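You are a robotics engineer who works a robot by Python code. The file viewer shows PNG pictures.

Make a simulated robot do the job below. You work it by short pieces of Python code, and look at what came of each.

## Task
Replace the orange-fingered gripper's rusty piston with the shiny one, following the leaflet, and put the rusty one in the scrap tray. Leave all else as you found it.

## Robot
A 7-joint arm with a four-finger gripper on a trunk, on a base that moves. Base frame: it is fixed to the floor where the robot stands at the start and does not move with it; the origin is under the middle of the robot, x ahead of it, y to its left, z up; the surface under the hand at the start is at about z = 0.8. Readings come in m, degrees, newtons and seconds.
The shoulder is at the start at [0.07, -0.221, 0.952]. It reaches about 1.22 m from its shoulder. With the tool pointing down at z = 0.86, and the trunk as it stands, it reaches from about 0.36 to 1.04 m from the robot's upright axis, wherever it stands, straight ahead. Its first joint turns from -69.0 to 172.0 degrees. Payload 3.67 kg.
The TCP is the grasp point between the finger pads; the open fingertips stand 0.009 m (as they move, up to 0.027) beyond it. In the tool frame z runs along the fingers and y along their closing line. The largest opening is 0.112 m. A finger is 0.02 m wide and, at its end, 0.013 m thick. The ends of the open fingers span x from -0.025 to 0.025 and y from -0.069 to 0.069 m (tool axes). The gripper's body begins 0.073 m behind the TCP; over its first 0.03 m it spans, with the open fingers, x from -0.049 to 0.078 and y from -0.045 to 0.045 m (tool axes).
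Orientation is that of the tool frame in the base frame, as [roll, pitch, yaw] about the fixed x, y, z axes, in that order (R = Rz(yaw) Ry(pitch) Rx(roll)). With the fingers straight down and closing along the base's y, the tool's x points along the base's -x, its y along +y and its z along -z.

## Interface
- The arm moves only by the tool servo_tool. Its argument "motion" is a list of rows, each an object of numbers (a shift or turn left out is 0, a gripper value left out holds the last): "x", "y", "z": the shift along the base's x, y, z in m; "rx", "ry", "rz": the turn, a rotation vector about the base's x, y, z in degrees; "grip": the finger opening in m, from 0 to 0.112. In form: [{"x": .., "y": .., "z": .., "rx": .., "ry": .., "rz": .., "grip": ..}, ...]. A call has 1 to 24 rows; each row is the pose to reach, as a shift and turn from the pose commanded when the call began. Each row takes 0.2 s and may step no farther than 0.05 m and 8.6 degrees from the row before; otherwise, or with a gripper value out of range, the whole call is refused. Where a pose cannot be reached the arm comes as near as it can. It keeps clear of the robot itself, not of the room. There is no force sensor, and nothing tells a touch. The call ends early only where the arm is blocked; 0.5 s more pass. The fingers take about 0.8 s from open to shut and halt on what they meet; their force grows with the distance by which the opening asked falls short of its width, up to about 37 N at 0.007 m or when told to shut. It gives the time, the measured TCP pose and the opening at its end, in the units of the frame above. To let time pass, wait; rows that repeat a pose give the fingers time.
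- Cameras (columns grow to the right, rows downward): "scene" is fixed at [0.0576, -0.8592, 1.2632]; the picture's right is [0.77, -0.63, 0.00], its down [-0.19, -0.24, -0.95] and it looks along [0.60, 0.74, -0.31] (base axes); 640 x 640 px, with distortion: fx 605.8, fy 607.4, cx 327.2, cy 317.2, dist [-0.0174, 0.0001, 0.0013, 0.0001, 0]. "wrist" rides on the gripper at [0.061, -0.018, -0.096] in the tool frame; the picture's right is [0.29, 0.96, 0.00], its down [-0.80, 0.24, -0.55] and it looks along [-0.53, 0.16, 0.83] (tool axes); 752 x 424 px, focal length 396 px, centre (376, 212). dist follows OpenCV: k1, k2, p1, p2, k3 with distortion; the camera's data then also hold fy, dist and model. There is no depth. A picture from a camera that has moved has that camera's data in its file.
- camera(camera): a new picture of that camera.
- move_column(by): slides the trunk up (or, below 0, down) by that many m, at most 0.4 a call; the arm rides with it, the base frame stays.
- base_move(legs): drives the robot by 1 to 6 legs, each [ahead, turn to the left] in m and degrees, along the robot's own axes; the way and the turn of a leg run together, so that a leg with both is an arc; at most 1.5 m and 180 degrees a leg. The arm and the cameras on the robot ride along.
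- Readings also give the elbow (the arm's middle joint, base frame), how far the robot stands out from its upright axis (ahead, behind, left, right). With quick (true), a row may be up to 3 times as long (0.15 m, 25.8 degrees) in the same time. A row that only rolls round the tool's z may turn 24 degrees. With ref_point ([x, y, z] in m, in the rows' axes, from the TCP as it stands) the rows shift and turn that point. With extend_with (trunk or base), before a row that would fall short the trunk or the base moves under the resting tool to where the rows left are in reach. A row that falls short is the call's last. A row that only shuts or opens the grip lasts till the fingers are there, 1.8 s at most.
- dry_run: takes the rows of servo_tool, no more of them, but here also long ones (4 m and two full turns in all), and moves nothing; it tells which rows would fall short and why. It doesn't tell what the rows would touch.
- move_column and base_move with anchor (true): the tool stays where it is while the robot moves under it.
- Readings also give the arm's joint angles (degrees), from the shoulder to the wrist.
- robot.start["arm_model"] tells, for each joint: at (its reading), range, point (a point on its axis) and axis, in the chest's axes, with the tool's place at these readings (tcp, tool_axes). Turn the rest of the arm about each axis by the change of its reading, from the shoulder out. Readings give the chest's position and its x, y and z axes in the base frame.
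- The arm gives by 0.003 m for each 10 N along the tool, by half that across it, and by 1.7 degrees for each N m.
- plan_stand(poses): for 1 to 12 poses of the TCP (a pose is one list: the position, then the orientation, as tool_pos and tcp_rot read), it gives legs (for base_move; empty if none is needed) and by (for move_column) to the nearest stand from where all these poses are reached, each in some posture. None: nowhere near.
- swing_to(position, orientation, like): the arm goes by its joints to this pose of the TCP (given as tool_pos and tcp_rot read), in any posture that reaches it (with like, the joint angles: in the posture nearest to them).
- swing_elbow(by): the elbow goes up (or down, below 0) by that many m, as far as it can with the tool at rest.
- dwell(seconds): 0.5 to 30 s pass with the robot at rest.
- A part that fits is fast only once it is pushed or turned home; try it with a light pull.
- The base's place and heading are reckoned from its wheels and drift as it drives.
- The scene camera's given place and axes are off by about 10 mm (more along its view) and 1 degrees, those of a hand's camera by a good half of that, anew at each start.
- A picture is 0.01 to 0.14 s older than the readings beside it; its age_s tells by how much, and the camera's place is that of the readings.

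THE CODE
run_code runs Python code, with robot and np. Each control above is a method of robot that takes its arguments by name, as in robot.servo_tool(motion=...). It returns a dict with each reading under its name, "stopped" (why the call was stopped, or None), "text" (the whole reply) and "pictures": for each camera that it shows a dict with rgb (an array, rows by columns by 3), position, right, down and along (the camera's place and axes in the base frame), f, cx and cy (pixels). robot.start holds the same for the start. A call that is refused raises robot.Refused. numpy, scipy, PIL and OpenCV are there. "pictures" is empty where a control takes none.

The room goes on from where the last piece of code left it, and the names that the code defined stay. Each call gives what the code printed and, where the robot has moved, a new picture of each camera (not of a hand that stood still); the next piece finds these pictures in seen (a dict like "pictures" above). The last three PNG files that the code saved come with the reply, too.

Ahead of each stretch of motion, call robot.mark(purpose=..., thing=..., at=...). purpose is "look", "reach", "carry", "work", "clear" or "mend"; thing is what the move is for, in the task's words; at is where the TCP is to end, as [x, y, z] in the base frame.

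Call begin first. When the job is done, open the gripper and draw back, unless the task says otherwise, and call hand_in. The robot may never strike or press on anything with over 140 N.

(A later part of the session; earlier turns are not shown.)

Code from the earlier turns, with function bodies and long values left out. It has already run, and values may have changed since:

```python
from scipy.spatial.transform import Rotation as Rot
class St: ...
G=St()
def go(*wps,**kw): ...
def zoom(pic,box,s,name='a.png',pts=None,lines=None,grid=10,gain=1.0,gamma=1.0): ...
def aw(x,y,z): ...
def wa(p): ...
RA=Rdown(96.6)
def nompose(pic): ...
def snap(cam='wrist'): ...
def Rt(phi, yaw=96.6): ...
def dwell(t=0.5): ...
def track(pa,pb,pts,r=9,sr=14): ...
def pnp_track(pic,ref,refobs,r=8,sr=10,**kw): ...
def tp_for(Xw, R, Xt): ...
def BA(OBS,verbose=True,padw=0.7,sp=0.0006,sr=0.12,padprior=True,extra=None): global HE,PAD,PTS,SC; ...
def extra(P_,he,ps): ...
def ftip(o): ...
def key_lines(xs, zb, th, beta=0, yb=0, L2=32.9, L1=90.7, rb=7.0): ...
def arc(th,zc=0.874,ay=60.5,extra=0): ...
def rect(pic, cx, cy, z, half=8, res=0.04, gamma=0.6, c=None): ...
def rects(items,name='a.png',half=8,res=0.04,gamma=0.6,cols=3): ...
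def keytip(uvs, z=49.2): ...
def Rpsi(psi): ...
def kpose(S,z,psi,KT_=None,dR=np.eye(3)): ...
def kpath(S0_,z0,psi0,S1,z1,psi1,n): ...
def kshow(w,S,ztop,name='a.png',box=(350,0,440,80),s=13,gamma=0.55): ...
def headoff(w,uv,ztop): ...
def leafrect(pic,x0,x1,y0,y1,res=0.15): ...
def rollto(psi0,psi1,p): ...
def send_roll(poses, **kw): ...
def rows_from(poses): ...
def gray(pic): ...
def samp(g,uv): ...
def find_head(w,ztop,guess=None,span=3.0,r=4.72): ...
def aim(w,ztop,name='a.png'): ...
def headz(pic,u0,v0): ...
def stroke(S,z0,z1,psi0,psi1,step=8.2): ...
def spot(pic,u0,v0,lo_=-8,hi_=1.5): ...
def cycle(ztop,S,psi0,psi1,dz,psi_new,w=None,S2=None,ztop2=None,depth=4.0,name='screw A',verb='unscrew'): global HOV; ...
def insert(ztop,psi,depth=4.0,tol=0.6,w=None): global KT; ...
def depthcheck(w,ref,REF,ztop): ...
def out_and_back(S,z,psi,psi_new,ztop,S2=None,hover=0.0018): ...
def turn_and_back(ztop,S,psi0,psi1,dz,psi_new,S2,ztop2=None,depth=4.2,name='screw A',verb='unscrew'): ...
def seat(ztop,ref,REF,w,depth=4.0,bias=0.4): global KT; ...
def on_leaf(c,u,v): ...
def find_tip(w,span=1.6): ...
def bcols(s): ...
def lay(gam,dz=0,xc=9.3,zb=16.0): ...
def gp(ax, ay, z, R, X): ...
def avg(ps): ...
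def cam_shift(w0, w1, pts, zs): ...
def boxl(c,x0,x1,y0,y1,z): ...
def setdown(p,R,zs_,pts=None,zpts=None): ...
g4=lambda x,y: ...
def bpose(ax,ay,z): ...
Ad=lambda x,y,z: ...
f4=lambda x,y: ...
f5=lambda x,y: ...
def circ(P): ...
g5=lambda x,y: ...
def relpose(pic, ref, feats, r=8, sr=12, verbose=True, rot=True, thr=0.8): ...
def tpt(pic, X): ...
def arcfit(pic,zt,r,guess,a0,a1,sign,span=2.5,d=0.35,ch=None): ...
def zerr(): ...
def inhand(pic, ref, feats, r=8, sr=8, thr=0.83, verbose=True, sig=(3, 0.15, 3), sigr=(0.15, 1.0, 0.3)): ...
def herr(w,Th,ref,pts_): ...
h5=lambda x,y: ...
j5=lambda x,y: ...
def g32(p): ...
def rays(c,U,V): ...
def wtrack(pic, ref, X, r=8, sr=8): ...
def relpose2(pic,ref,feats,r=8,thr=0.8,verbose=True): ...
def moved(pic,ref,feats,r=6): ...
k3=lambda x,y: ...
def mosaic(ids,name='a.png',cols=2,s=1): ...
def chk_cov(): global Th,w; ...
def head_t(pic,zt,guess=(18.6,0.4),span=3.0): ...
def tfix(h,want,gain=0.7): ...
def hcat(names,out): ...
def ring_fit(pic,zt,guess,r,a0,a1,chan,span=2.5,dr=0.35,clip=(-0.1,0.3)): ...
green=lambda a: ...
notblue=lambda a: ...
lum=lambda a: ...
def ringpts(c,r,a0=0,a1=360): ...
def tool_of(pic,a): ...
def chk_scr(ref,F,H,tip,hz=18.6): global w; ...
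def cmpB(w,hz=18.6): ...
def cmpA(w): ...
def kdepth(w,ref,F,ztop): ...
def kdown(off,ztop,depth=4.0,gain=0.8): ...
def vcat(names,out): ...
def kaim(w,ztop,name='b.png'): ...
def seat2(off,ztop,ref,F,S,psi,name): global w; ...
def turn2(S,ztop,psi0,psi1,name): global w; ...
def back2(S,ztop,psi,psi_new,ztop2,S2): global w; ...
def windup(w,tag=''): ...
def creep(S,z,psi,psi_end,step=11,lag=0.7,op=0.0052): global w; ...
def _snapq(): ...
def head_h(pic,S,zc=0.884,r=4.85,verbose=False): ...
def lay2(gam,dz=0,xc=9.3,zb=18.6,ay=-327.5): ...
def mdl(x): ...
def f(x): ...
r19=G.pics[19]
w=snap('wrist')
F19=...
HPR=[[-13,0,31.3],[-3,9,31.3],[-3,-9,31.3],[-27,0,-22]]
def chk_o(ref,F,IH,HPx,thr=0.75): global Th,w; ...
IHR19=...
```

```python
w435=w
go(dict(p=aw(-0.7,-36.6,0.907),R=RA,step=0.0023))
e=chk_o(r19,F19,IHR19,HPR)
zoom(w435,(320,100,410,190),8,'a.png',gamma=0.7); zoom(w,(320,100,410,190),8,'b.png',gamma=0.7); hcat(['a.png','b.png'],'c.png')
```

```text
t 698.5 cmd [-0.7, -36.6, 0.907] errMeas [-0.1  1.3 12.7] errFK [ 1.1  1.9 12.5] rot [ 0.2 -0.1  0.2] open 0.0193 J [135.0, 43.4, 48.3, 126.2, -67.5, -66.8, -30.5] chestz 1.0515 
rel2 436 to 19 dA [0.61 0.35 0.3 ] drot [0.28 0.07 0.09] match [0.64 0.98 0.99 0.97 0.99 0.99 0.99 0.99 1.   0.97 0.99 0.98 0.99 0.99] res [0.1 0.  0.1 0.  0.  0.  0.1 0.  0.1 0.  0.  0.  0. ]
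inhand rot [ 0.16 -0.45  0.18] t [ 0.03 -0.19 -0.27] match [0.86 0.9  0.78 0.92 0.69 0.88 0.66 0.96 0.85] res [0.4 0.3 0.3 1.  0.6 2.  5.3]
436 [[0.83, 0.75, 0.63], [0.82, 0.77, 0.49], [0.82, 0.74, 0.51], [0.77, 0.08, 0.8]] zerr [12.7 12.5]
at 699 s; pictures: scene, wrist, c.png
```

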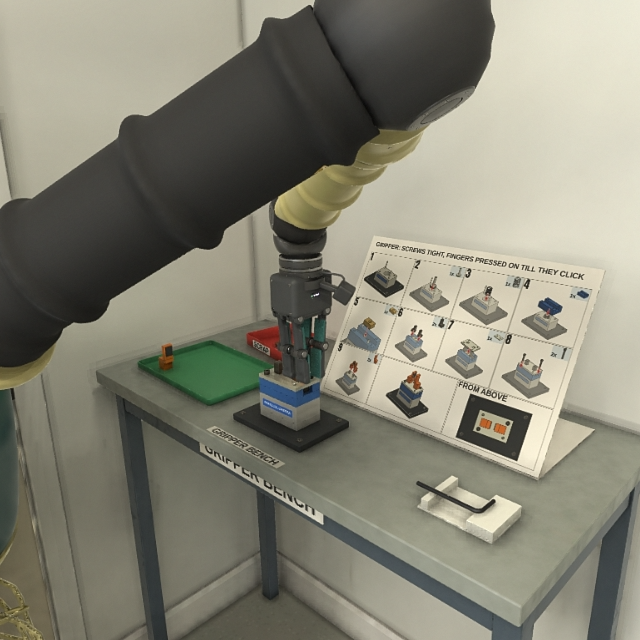

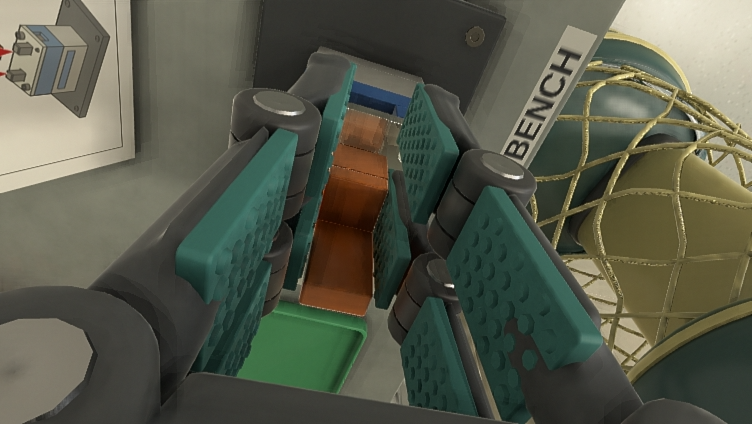

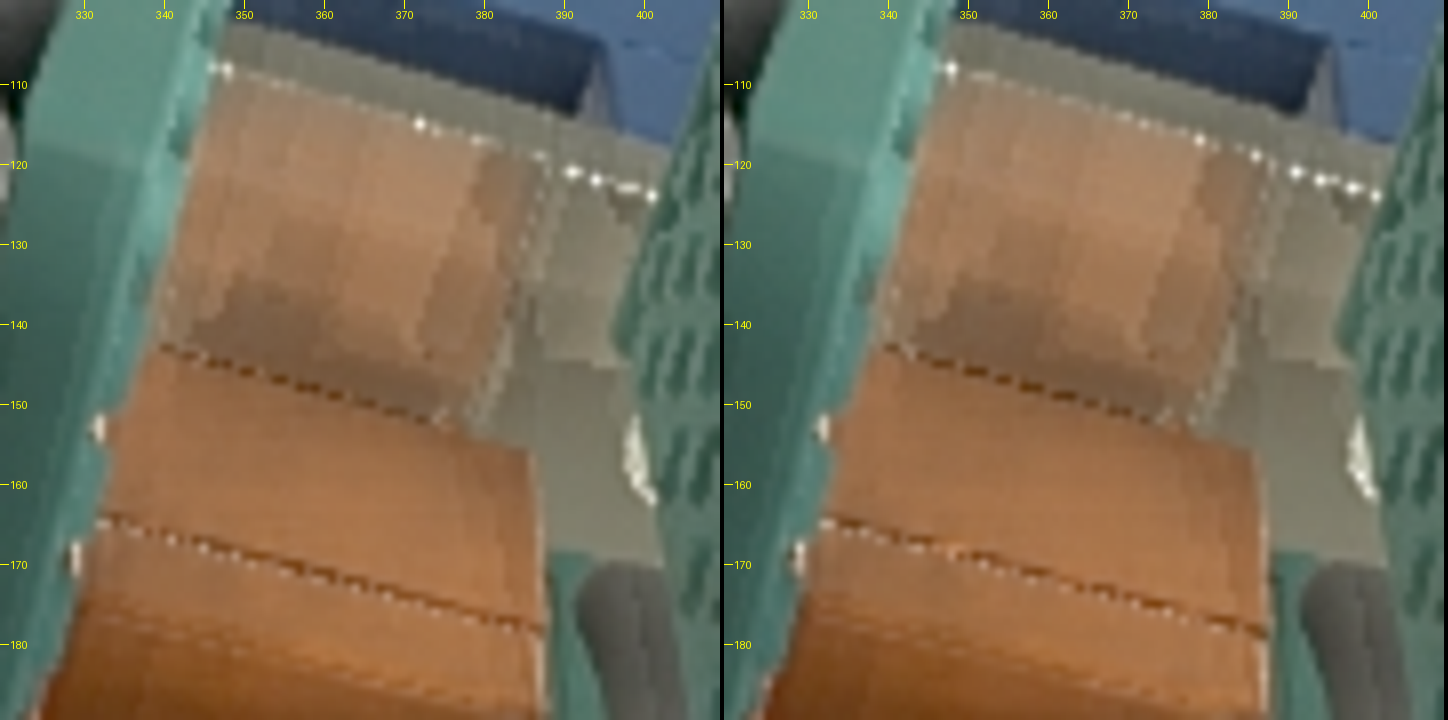

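```python
w436=w
robot.mark(purpose='work',thing='right orange finger: light pull to check that it holds',at=list(aw(-0.7,-36.3,0.9213)))
go(dict(p=aw(-0.7,-36.3,0.9185),R=RA,step=0.004),dict(p=aw(-0.7,-36.3,0.9213),R=RA,step=0.001))
e=chk_o(r19,F19,IHR19,HPR)
zoom(w436,(320,100,410,190),8,'a.png',gamma=0.7); zoom(w,(320,100,410,190),8,'b.png',gamma=0.7); hcat(['a.png','b.png'],'c.png')
```

```text
t 699.8 cmd [-0.7, -36.3, 0.9213] errMeas [-0.1  0.7 -1.1] errFK [0.3 1.3 0.7] rot [ 0.1 -0.4  0.1] open 0.0193 J [135.5, 43.4, 48.1, 126.4, -67.5, -66.7, -30.3] chestz 1.0515 
rel2 437 to 19 dA [0.39 0.03 0.76] drot [ 0.13 -0.04  0.02] match [0.76 0.99 0.99 0.98 0.99 0.99 0.98 1.   1.   0.96 0.99 0.98 0.99 0.98] res [0.1 0.1 0.1 0.  0.  0.  0.1 0.  0.1 0.1 0.1 0.  0.1]
inhand rot [ 0.03 -0.48  0.34] t [-0.14 -0.19  0.02] match [0.89 0.89 0.78 0.94 0.76 0.84 0.65 0.97 0.89] res [0.5 0.3 0.4 1.1 0.3 0.2 2.4 0.1]
437 [[0.61, 0.53, 0.76], [0.55, 0.58, 0.64], [0.55, 0.48, 0.66], [0.62, -0.04, 0.91]] zerr [-1.1  0.7]
at 700 s; pictures: scene, wrist, c.png
```

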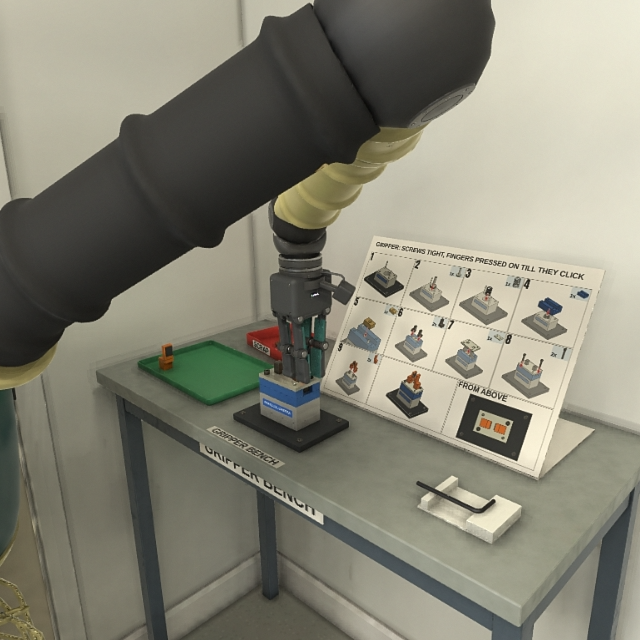

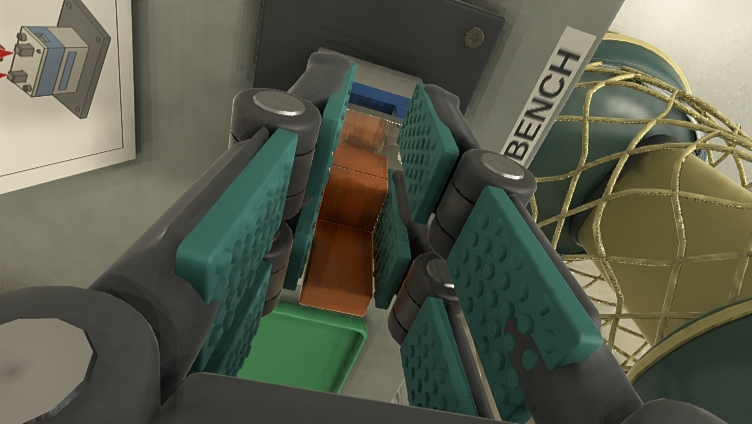

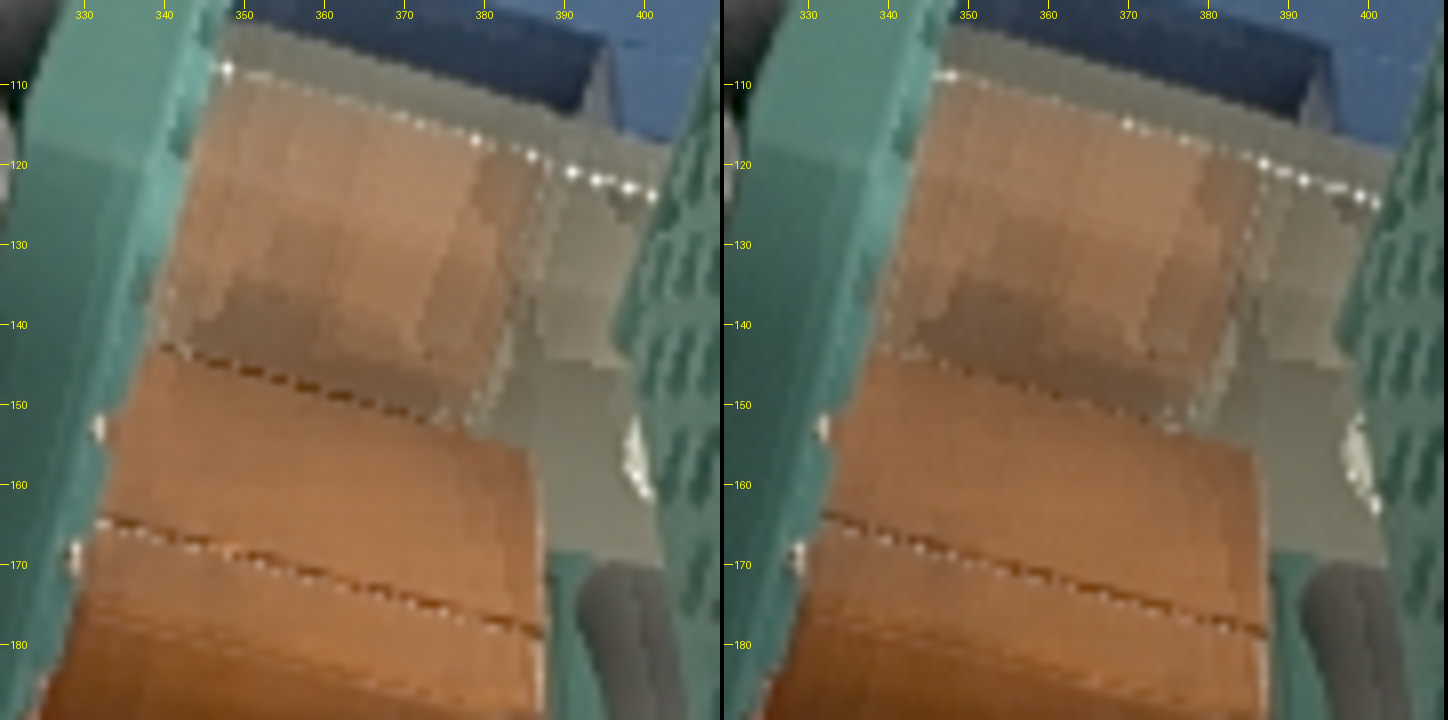

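```python
for i in (6,7,8,9,10,11,12,13,14,15):
    pc=G.pics[i]
    if pc.get('cam')=='wrist':
        print(i,'cp',wa(pc['cp']).round(4) if 'cp' in pc else None,'tp',wa(pc['tp']).round(4),'open',pc['open'], 'rot vs RA',Rot.from_matrix(pc['tR']@RA.T).as_rotvec(degrees=True).round(2))
    else: print(i,pc.get('cam'))
mosaic([7,12,14,15],'m.png',2,1.0)
```

```text
6 cp [ 0.    35.85   0.919] tp [-0.9454 36.0562  0.9188] open 0.0395 rot vs RA [-0.   0.   0.1]
7 cp [ 0.    35.85   0.919] tp [-0.8461 36.0448  0.9183] open 0.0193 rot vs RA [ 0.01 -0.1   0.1 ]
8 scene
9 cp [ 0.    35.85   0.931] tp [ 0.0857 34.5276  0.9314] open 0.0193 rot vs RA [-0.   0.   0.1]
10 scene
11 cp [-12.     365.85     0.8425] tp [-12.9804 365.3216   0.8415] open 0.0193 rot vs RA [ 0.01 -0.1   0.1 ]
12 cp [-12.     365.85     0.8325] tp [-12.858  365.5088   0.8345] open 0.0193 rot vs RA [-0.09 -0.11  0.1 ]
13 scene
14 cp [-12.    365.85    0.835] tp [-13.156  365.5433   0.8334] open 0.0367 rot vs RA [-0.09 -0.11  0.1 ]
15 cp [-12.    365.85    0.895] tp [-11.4057 366.7501   0.8949] open 0.0367 rot vs RA [ 0.02 -0.2   0.1 ]
at 700 s; pictures: m.png
```

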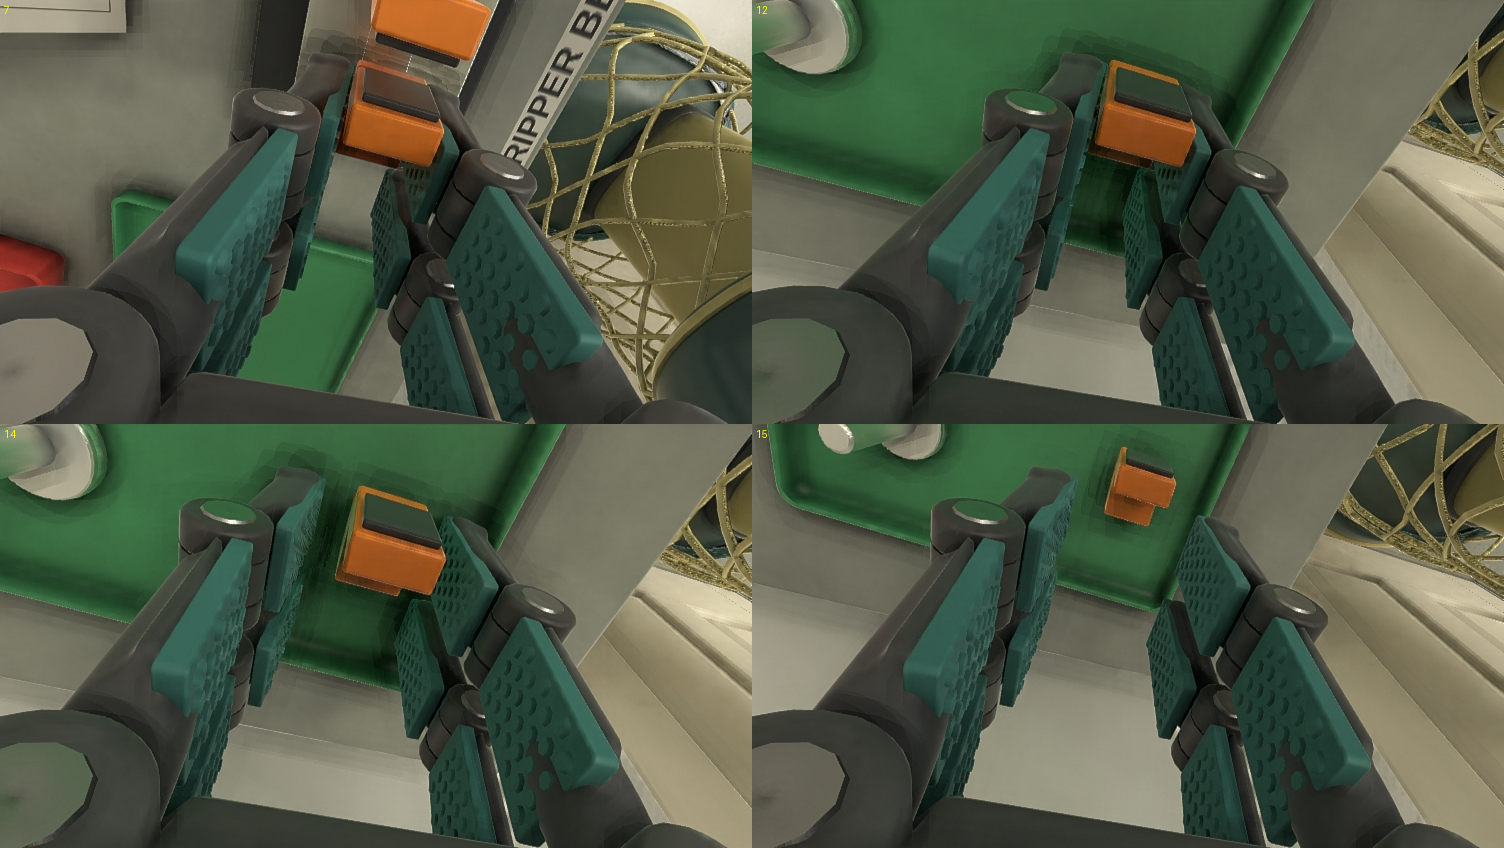

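```python
s=snap('scene')
print([ (i,G.pics[i].get('cam')) for i in range(0,24)])
zoom(s,(255,335,335,410),10,'a.png',gamma=0.6)
zoom(G.pics[20],(255,335,335,410),10,'b.png',gamma=0.6) if G.pics[20].get('cam')=='scene' else None
hcat(['a.png','b.png'],'c.png')
```

```text
pic 438 scene
[(0, 'wrist'), (1, 'wrist'), (2, 'wrist'), (3, 'scene'), (4, 'wrist'), (5, 'wrist'), (6, 'wrist'), (7, 'wrist'), (8, 'scene'), (9, 'wrist'), (10, 'scene'), (11, 'wrist'), (12, 'wrist'), (13, 'scene'), (14, 'wrist'), (15, 'wrist'), (16, 'wrist'), (17, 'wrist'), (18, 'wrist'), (19, 'wrist'), (20, 'wrist'), (21, 'scene'), (22, 'wrist'), (23, 'wrist')]
Traceback (most recent call last):
  File "code280", line 5, in <module>
    hcat(['a.png','b.png'],'c.png')
    ~~~~^^^^^^^^^^^^^^^^^^^^^^^^^^^
  File "code195", line 6, in hcat
    ims=[Image.open(n).copy() for n in names]; im=Image.new('RGB',(sum(i.width+4 for i in ims),max(i.height for i in ims))); x=0
         ~~~~~~~~~~^^^
FileNotFoundError: [Errno 2] No such file or directory: 'b.png'
at 700 s; pictures: a.png
```

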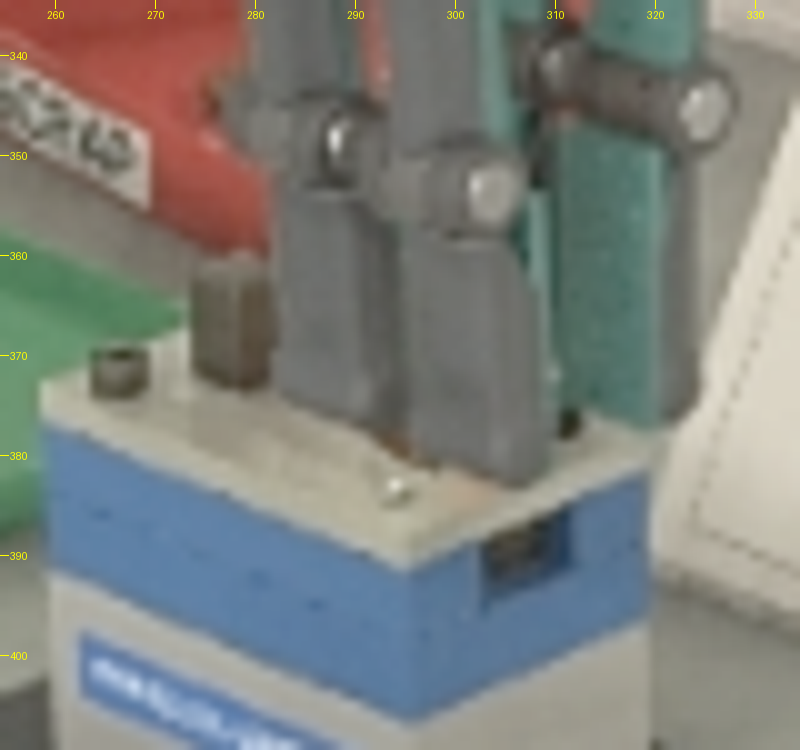

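```python
robot.mark(purpose='clear',thing='right orange finger',at=list(aw(-0.5,-36.0,0.98)))
go(dict(p=aw(-0.7,-36.3,0.9188),R=RA,n=1),dict(g=0.037,n=1),dict(p=aw(-0.5,-36.0,0.98),R=RA,step=0.025),quiet=True)
w439=_snapq()
robot.mark(purpose='reach',thing='left orange finger in the green tray',at=list(aw(-12.4,365.7,0.8365)))
wps=[dict(p=aw(-2,10,0.99),R=RA,step=0.045),dict(p=aw(-10,300,0.955),R=RA,step=0.048),dict(p=aw(-12,358,0.92),R=RA,step=0.04),dict(p=aw(-12.2,365.7,0.895),R=RA,step=0.028)]
go(*wps)
w=_snapq(); print(w['id'])
mosaic([w439['id'],w['id'],15],'m.png',2,1.0)
```

```text
t 704.4 cmd [-12.2, 365.7, 0.895] errMeas [ 2.6  3.1 -1.2] errFK [ 0.7  3.5 -0.1] rot [-0.2 -0.1  0.1] open 0.0364 J [128.4, -1.6, 63.0, 108.2, -55.6, -57.0, -7.0] chestz 1.0519 
440
at 704 s; pictures: scene, wrist, m.png
```

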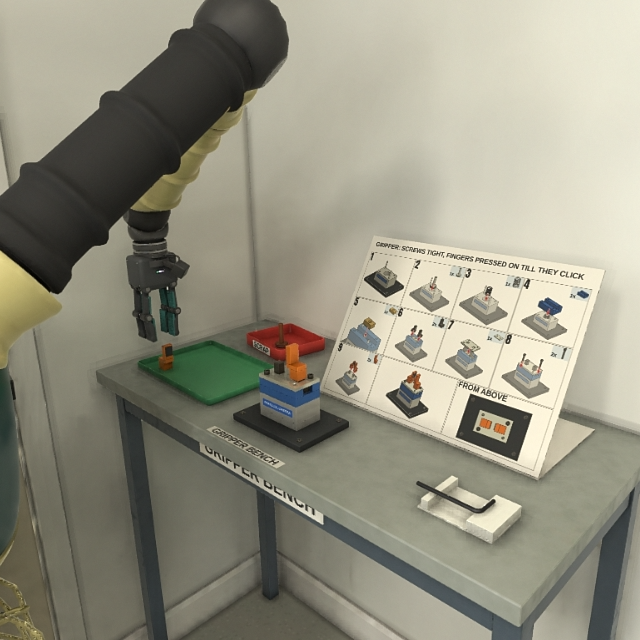

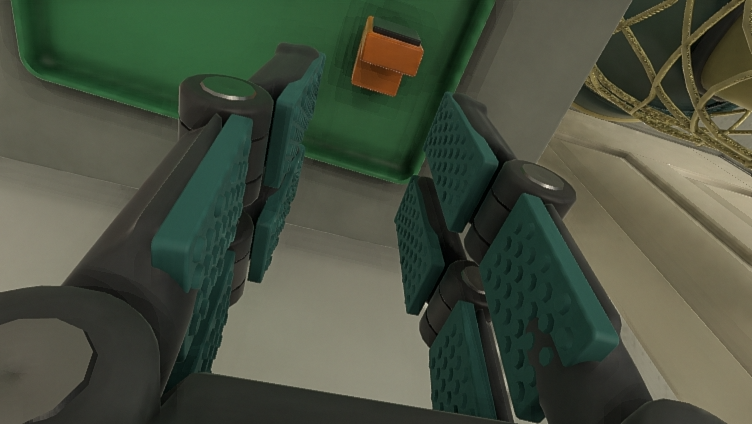

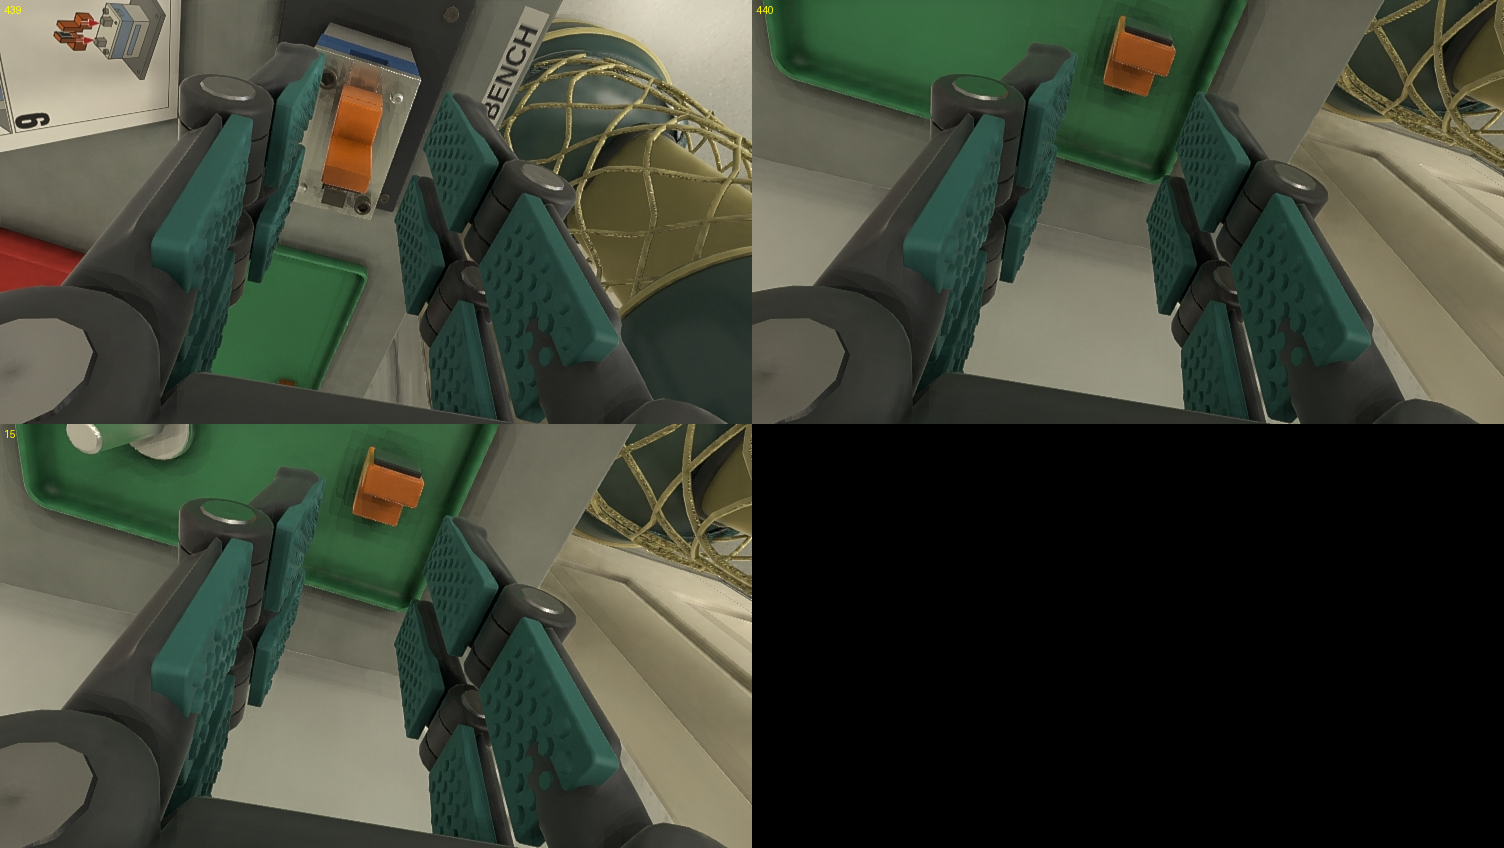

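```python
w440=w
s=snap('scene'); s13=G.pics[13]
zoom(s13,(265,335,325,400),12,'a.png',gamma=0.8); zoom(s,(265,335,325,400),12,'b.png',gamma=0.8); hcat(['a.png','b.png'],'c.png')
pts=[(293,346),(292,363),(301,366),(298,380),(304,376),(266,372),(277,363),(295,392),(318,382),(262,376),(280,408)]
t=track(s13,s,pts,4,2)
for p_,q in zip(pts,t): print(p_,(q[:2]-p_).round(2),round(q[2],2))
zoom(G.pics[15],(330,0,450,120),7,'a2.png',gamma=0.8); zoom(w440,(330,0,450,120),7,'b2.png',gamma=0.8); hcat(['a2.png','b2.png'],'d.png')
```

```text
pic 441 scene
(293, 346) [-0.14 -0.14] 0.99
(292, 363) [-0.06 -0.04] 0.97
(301, 366) [-0.93 -0.04] 0.93
(298, 380) [-0.04  0.01] 0.97
(304, 376) [ 0.07 -0.06] 0.98
(266, 372) [0.   0.06] 0.99
(277, 363) [ 0.08 -0.05] 0.93
(295, 392) [ 0.07 -0.14] 0.98
(318, 382) [0.14 0.17] 0.98
(262, 376) [ 0.14 -0.06] 0.97
(280, 408) [-0.02 -0.01] 1.0
at 704 s; pictures: c.png, d.png
```

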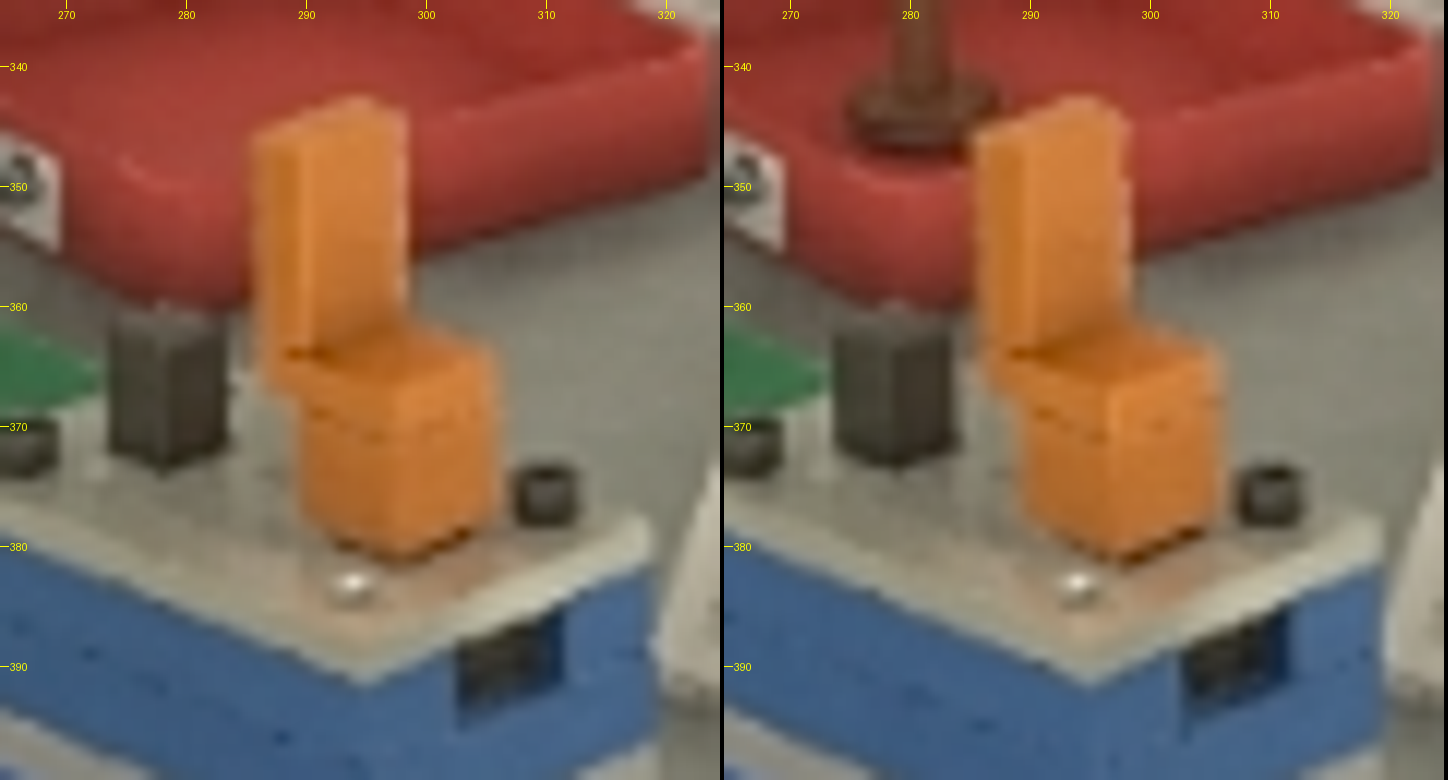

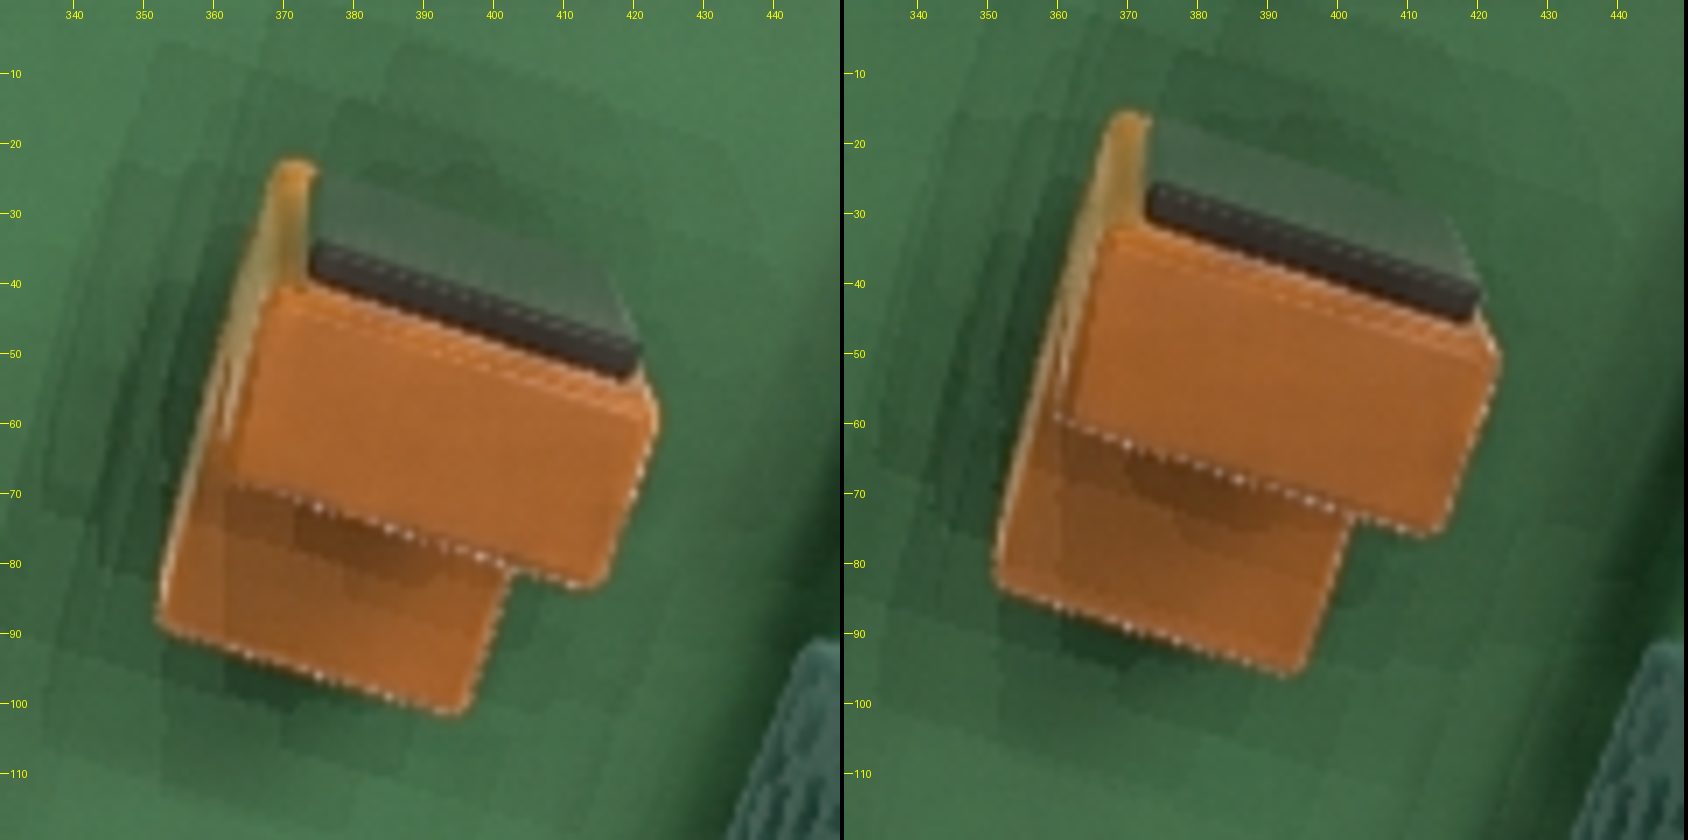

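```python
r15=G.pics[15]
F15=[((370,42),0.858),((419,56),0.858),((414,81),0.858),((395,99),0.83),((355,87),0.83),((372,25),0.83),((405,181),0.816),((42,74),0.816),((546,160),0.8006)]
p,R=relpose2(w440,r15,F15)
print(wa(nompose(r15)[0]),wa(p),wa(G.p), wa(nompose(G.pics[14])[0]),wa(nompose(G.pics[12])[0]))
zoom(G.pics[14],(300,20,560,300),4,'a.png',gamma=0.8,grid=20)
```

```text
rel2 440 to 15 dA [-0.69  2.27  0.46] drot [-0.26  0.34  0.04] match [0.95 0.96 0.92 0.93 0.92 0.94 0.87 0.98 0.84] res [0.1 0.1 0.1 0.1 0.1 0.1 0.9 0.1 3. ]
[-11.6352 366.1732   0.8951] [-12.33   368.4391   0.8955] [-12.2   365.7     0.895] [-12.4066 365.6645   0.8344] [-12.8479 365.6619   0.8347]
at 704 s; pictures: a.png
```

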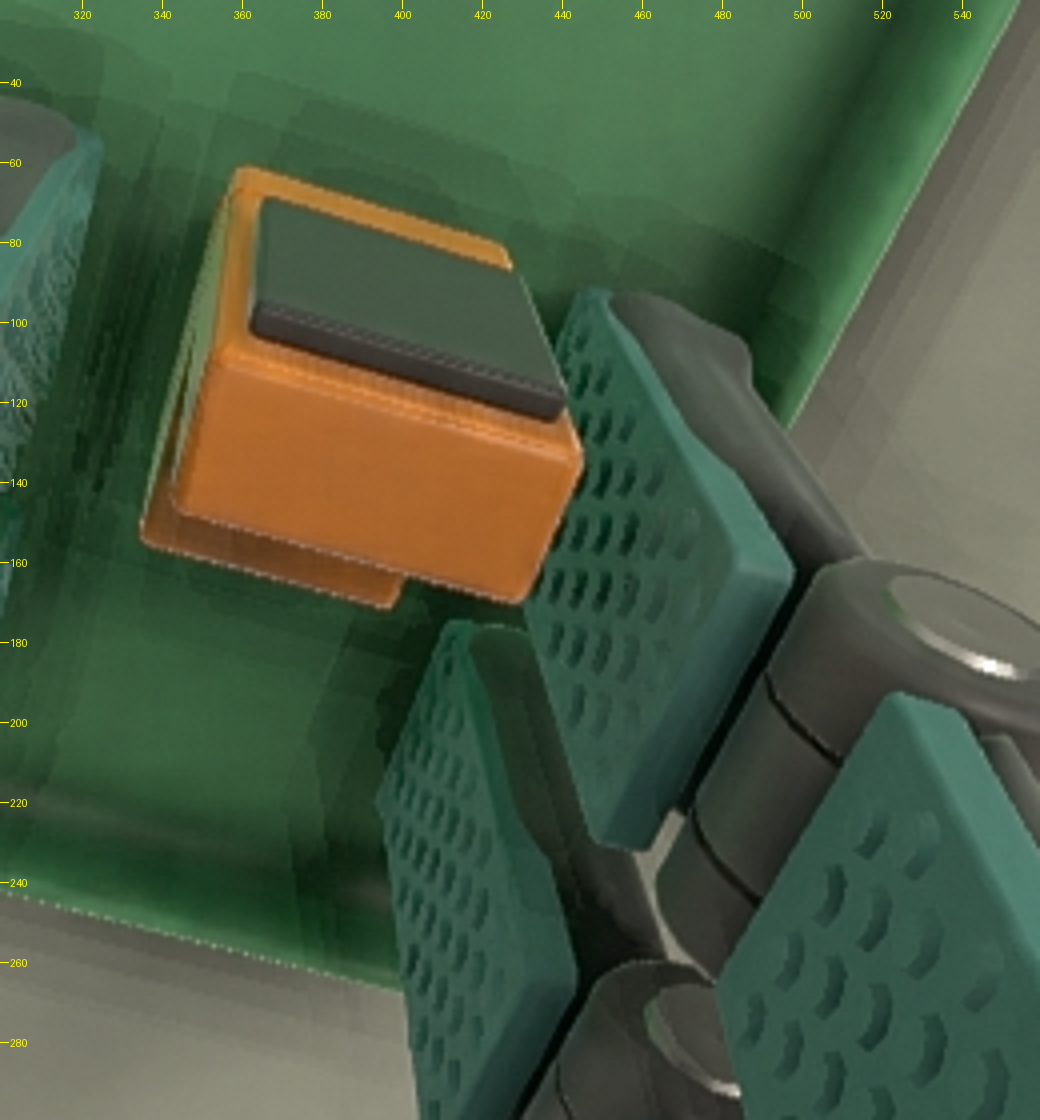

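```python
go(dict(p=aw(-12.2,365.0,0.847),R=RA,step=0.02))
w=_snapq(); r14=G.pics[14]
F14=[((357,108),0.858),((441,131),0.858),((429,168),0.858),((345,146),0.858),((397,170),0.83),((337,154),0.83),((360,64),0.83),((425,83),0.83),((365,100),0.857),((437,120),0.857)]
p,R=relpose2(w,r14,F14)
print(wa(p),wa(G.p))
```

```text
t 705.6 cmd [-12.2, 365.0, 0.847] errMeas [ 0.2 -0.2 -0.4] errFK [-0.2  1.3 -0.7] rot [-0.1  0.1  0. ] open 0.0364 J [126.2, -3.4, 59.8, 109.0, -58.5, -52.9, -5.2] chestz 1.0516 
rel2 442 to 14 dA [ 0.48  0.26 12.28] drot [ 0.    0.24 -0.11] match [0.96 0.93 0.9  0.9  0.62 0.84 0.94 0.85 0.98 0.93] res [0.1 0.2 0.6 0.5 0.1 0.3 0.8 0.1 0.2]
[-11.9254 365.9256   0.8467] [-12.2   365.      0.847]
at 706 s; pictures: scene, wrist
```

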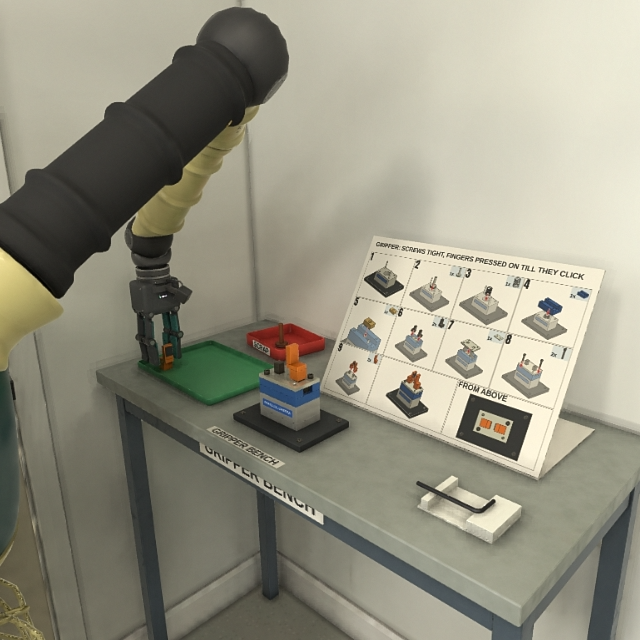

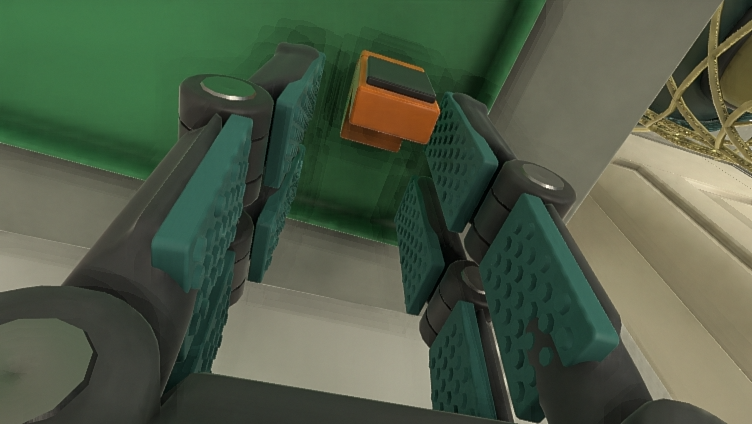

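```python
go(dict(p=aw(-12.6,364.9,0.8373),R=RA,step=0.006),dict(g=0.0,n=1))
w=_snapq(); r7=G.pics[7]; r12=G.pics[12]
IHL7=[((357,108),-22),((440,130),-22),((429,166),-22),((346,145),-22),((365,99),-21),((436,119),-21),((361,64),6.8),((424,81),6.8),((397,168),6.8)]
Th=inhand(w,r12,IHL7); Th7=inhand(w,r7,IHL7); inhand(r12,r7,IHL7)
zoom(r7,(300,0,520,220),4,'a.png',gamma=0.8,grid=20,pts=[f[0] for f in IHL7]); zoom(w,(300,0,520,220),4,'b.png',gamma=0.8,grid=20); hcat(['a.png','b.png'],'c.png')
zoom(r7,(0,0,752,424),2,'d.png',gamma=0.8,grid=20)
```

```text
t 707.3 cmd [-12.6, 364.9, 0.8373] errMeas [-0.1  0.1 -1.4] errFK [-1.3  1.3 -0.4] rot [-0.2 -0.   0.2] open 0.0195 J [125.5, -3.7, 59.5, 109.2, -59.6, -52.5, -4.5] chestz 1.0515 
inhand rot [-0.36 -0.06 -0.16] t [ 0.05 -0.3   1.43] match [0.87 0.92 0.9  0.94 0.97 0.95 0.92 0.97 0.69] res [0.3 0.3 0.4 0.7 0.5 0.5 0.1 0.3]
inhand rot [-0.05 -0.21 -0.1 ] t [ 0.11 -0.4   1.28] match [0.85 0.91 0.89 0.93 0.96 0.93 0.78 0.71 0.53] res [0.3 0.2 0.2 0.7 0.3 0.6]
inhand rot [ 0.01 -0.17  0.01] t [ 0.01 -0.02 -0.05] match [0.95 0.95 0.99 0.99 0.99 0.96 0.76 0.74 0.63] res [0.1 0.1 0.1 0.1 0.1 0. ]
at 707 s; pictures: scene, wrist, c.png, d.png
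```

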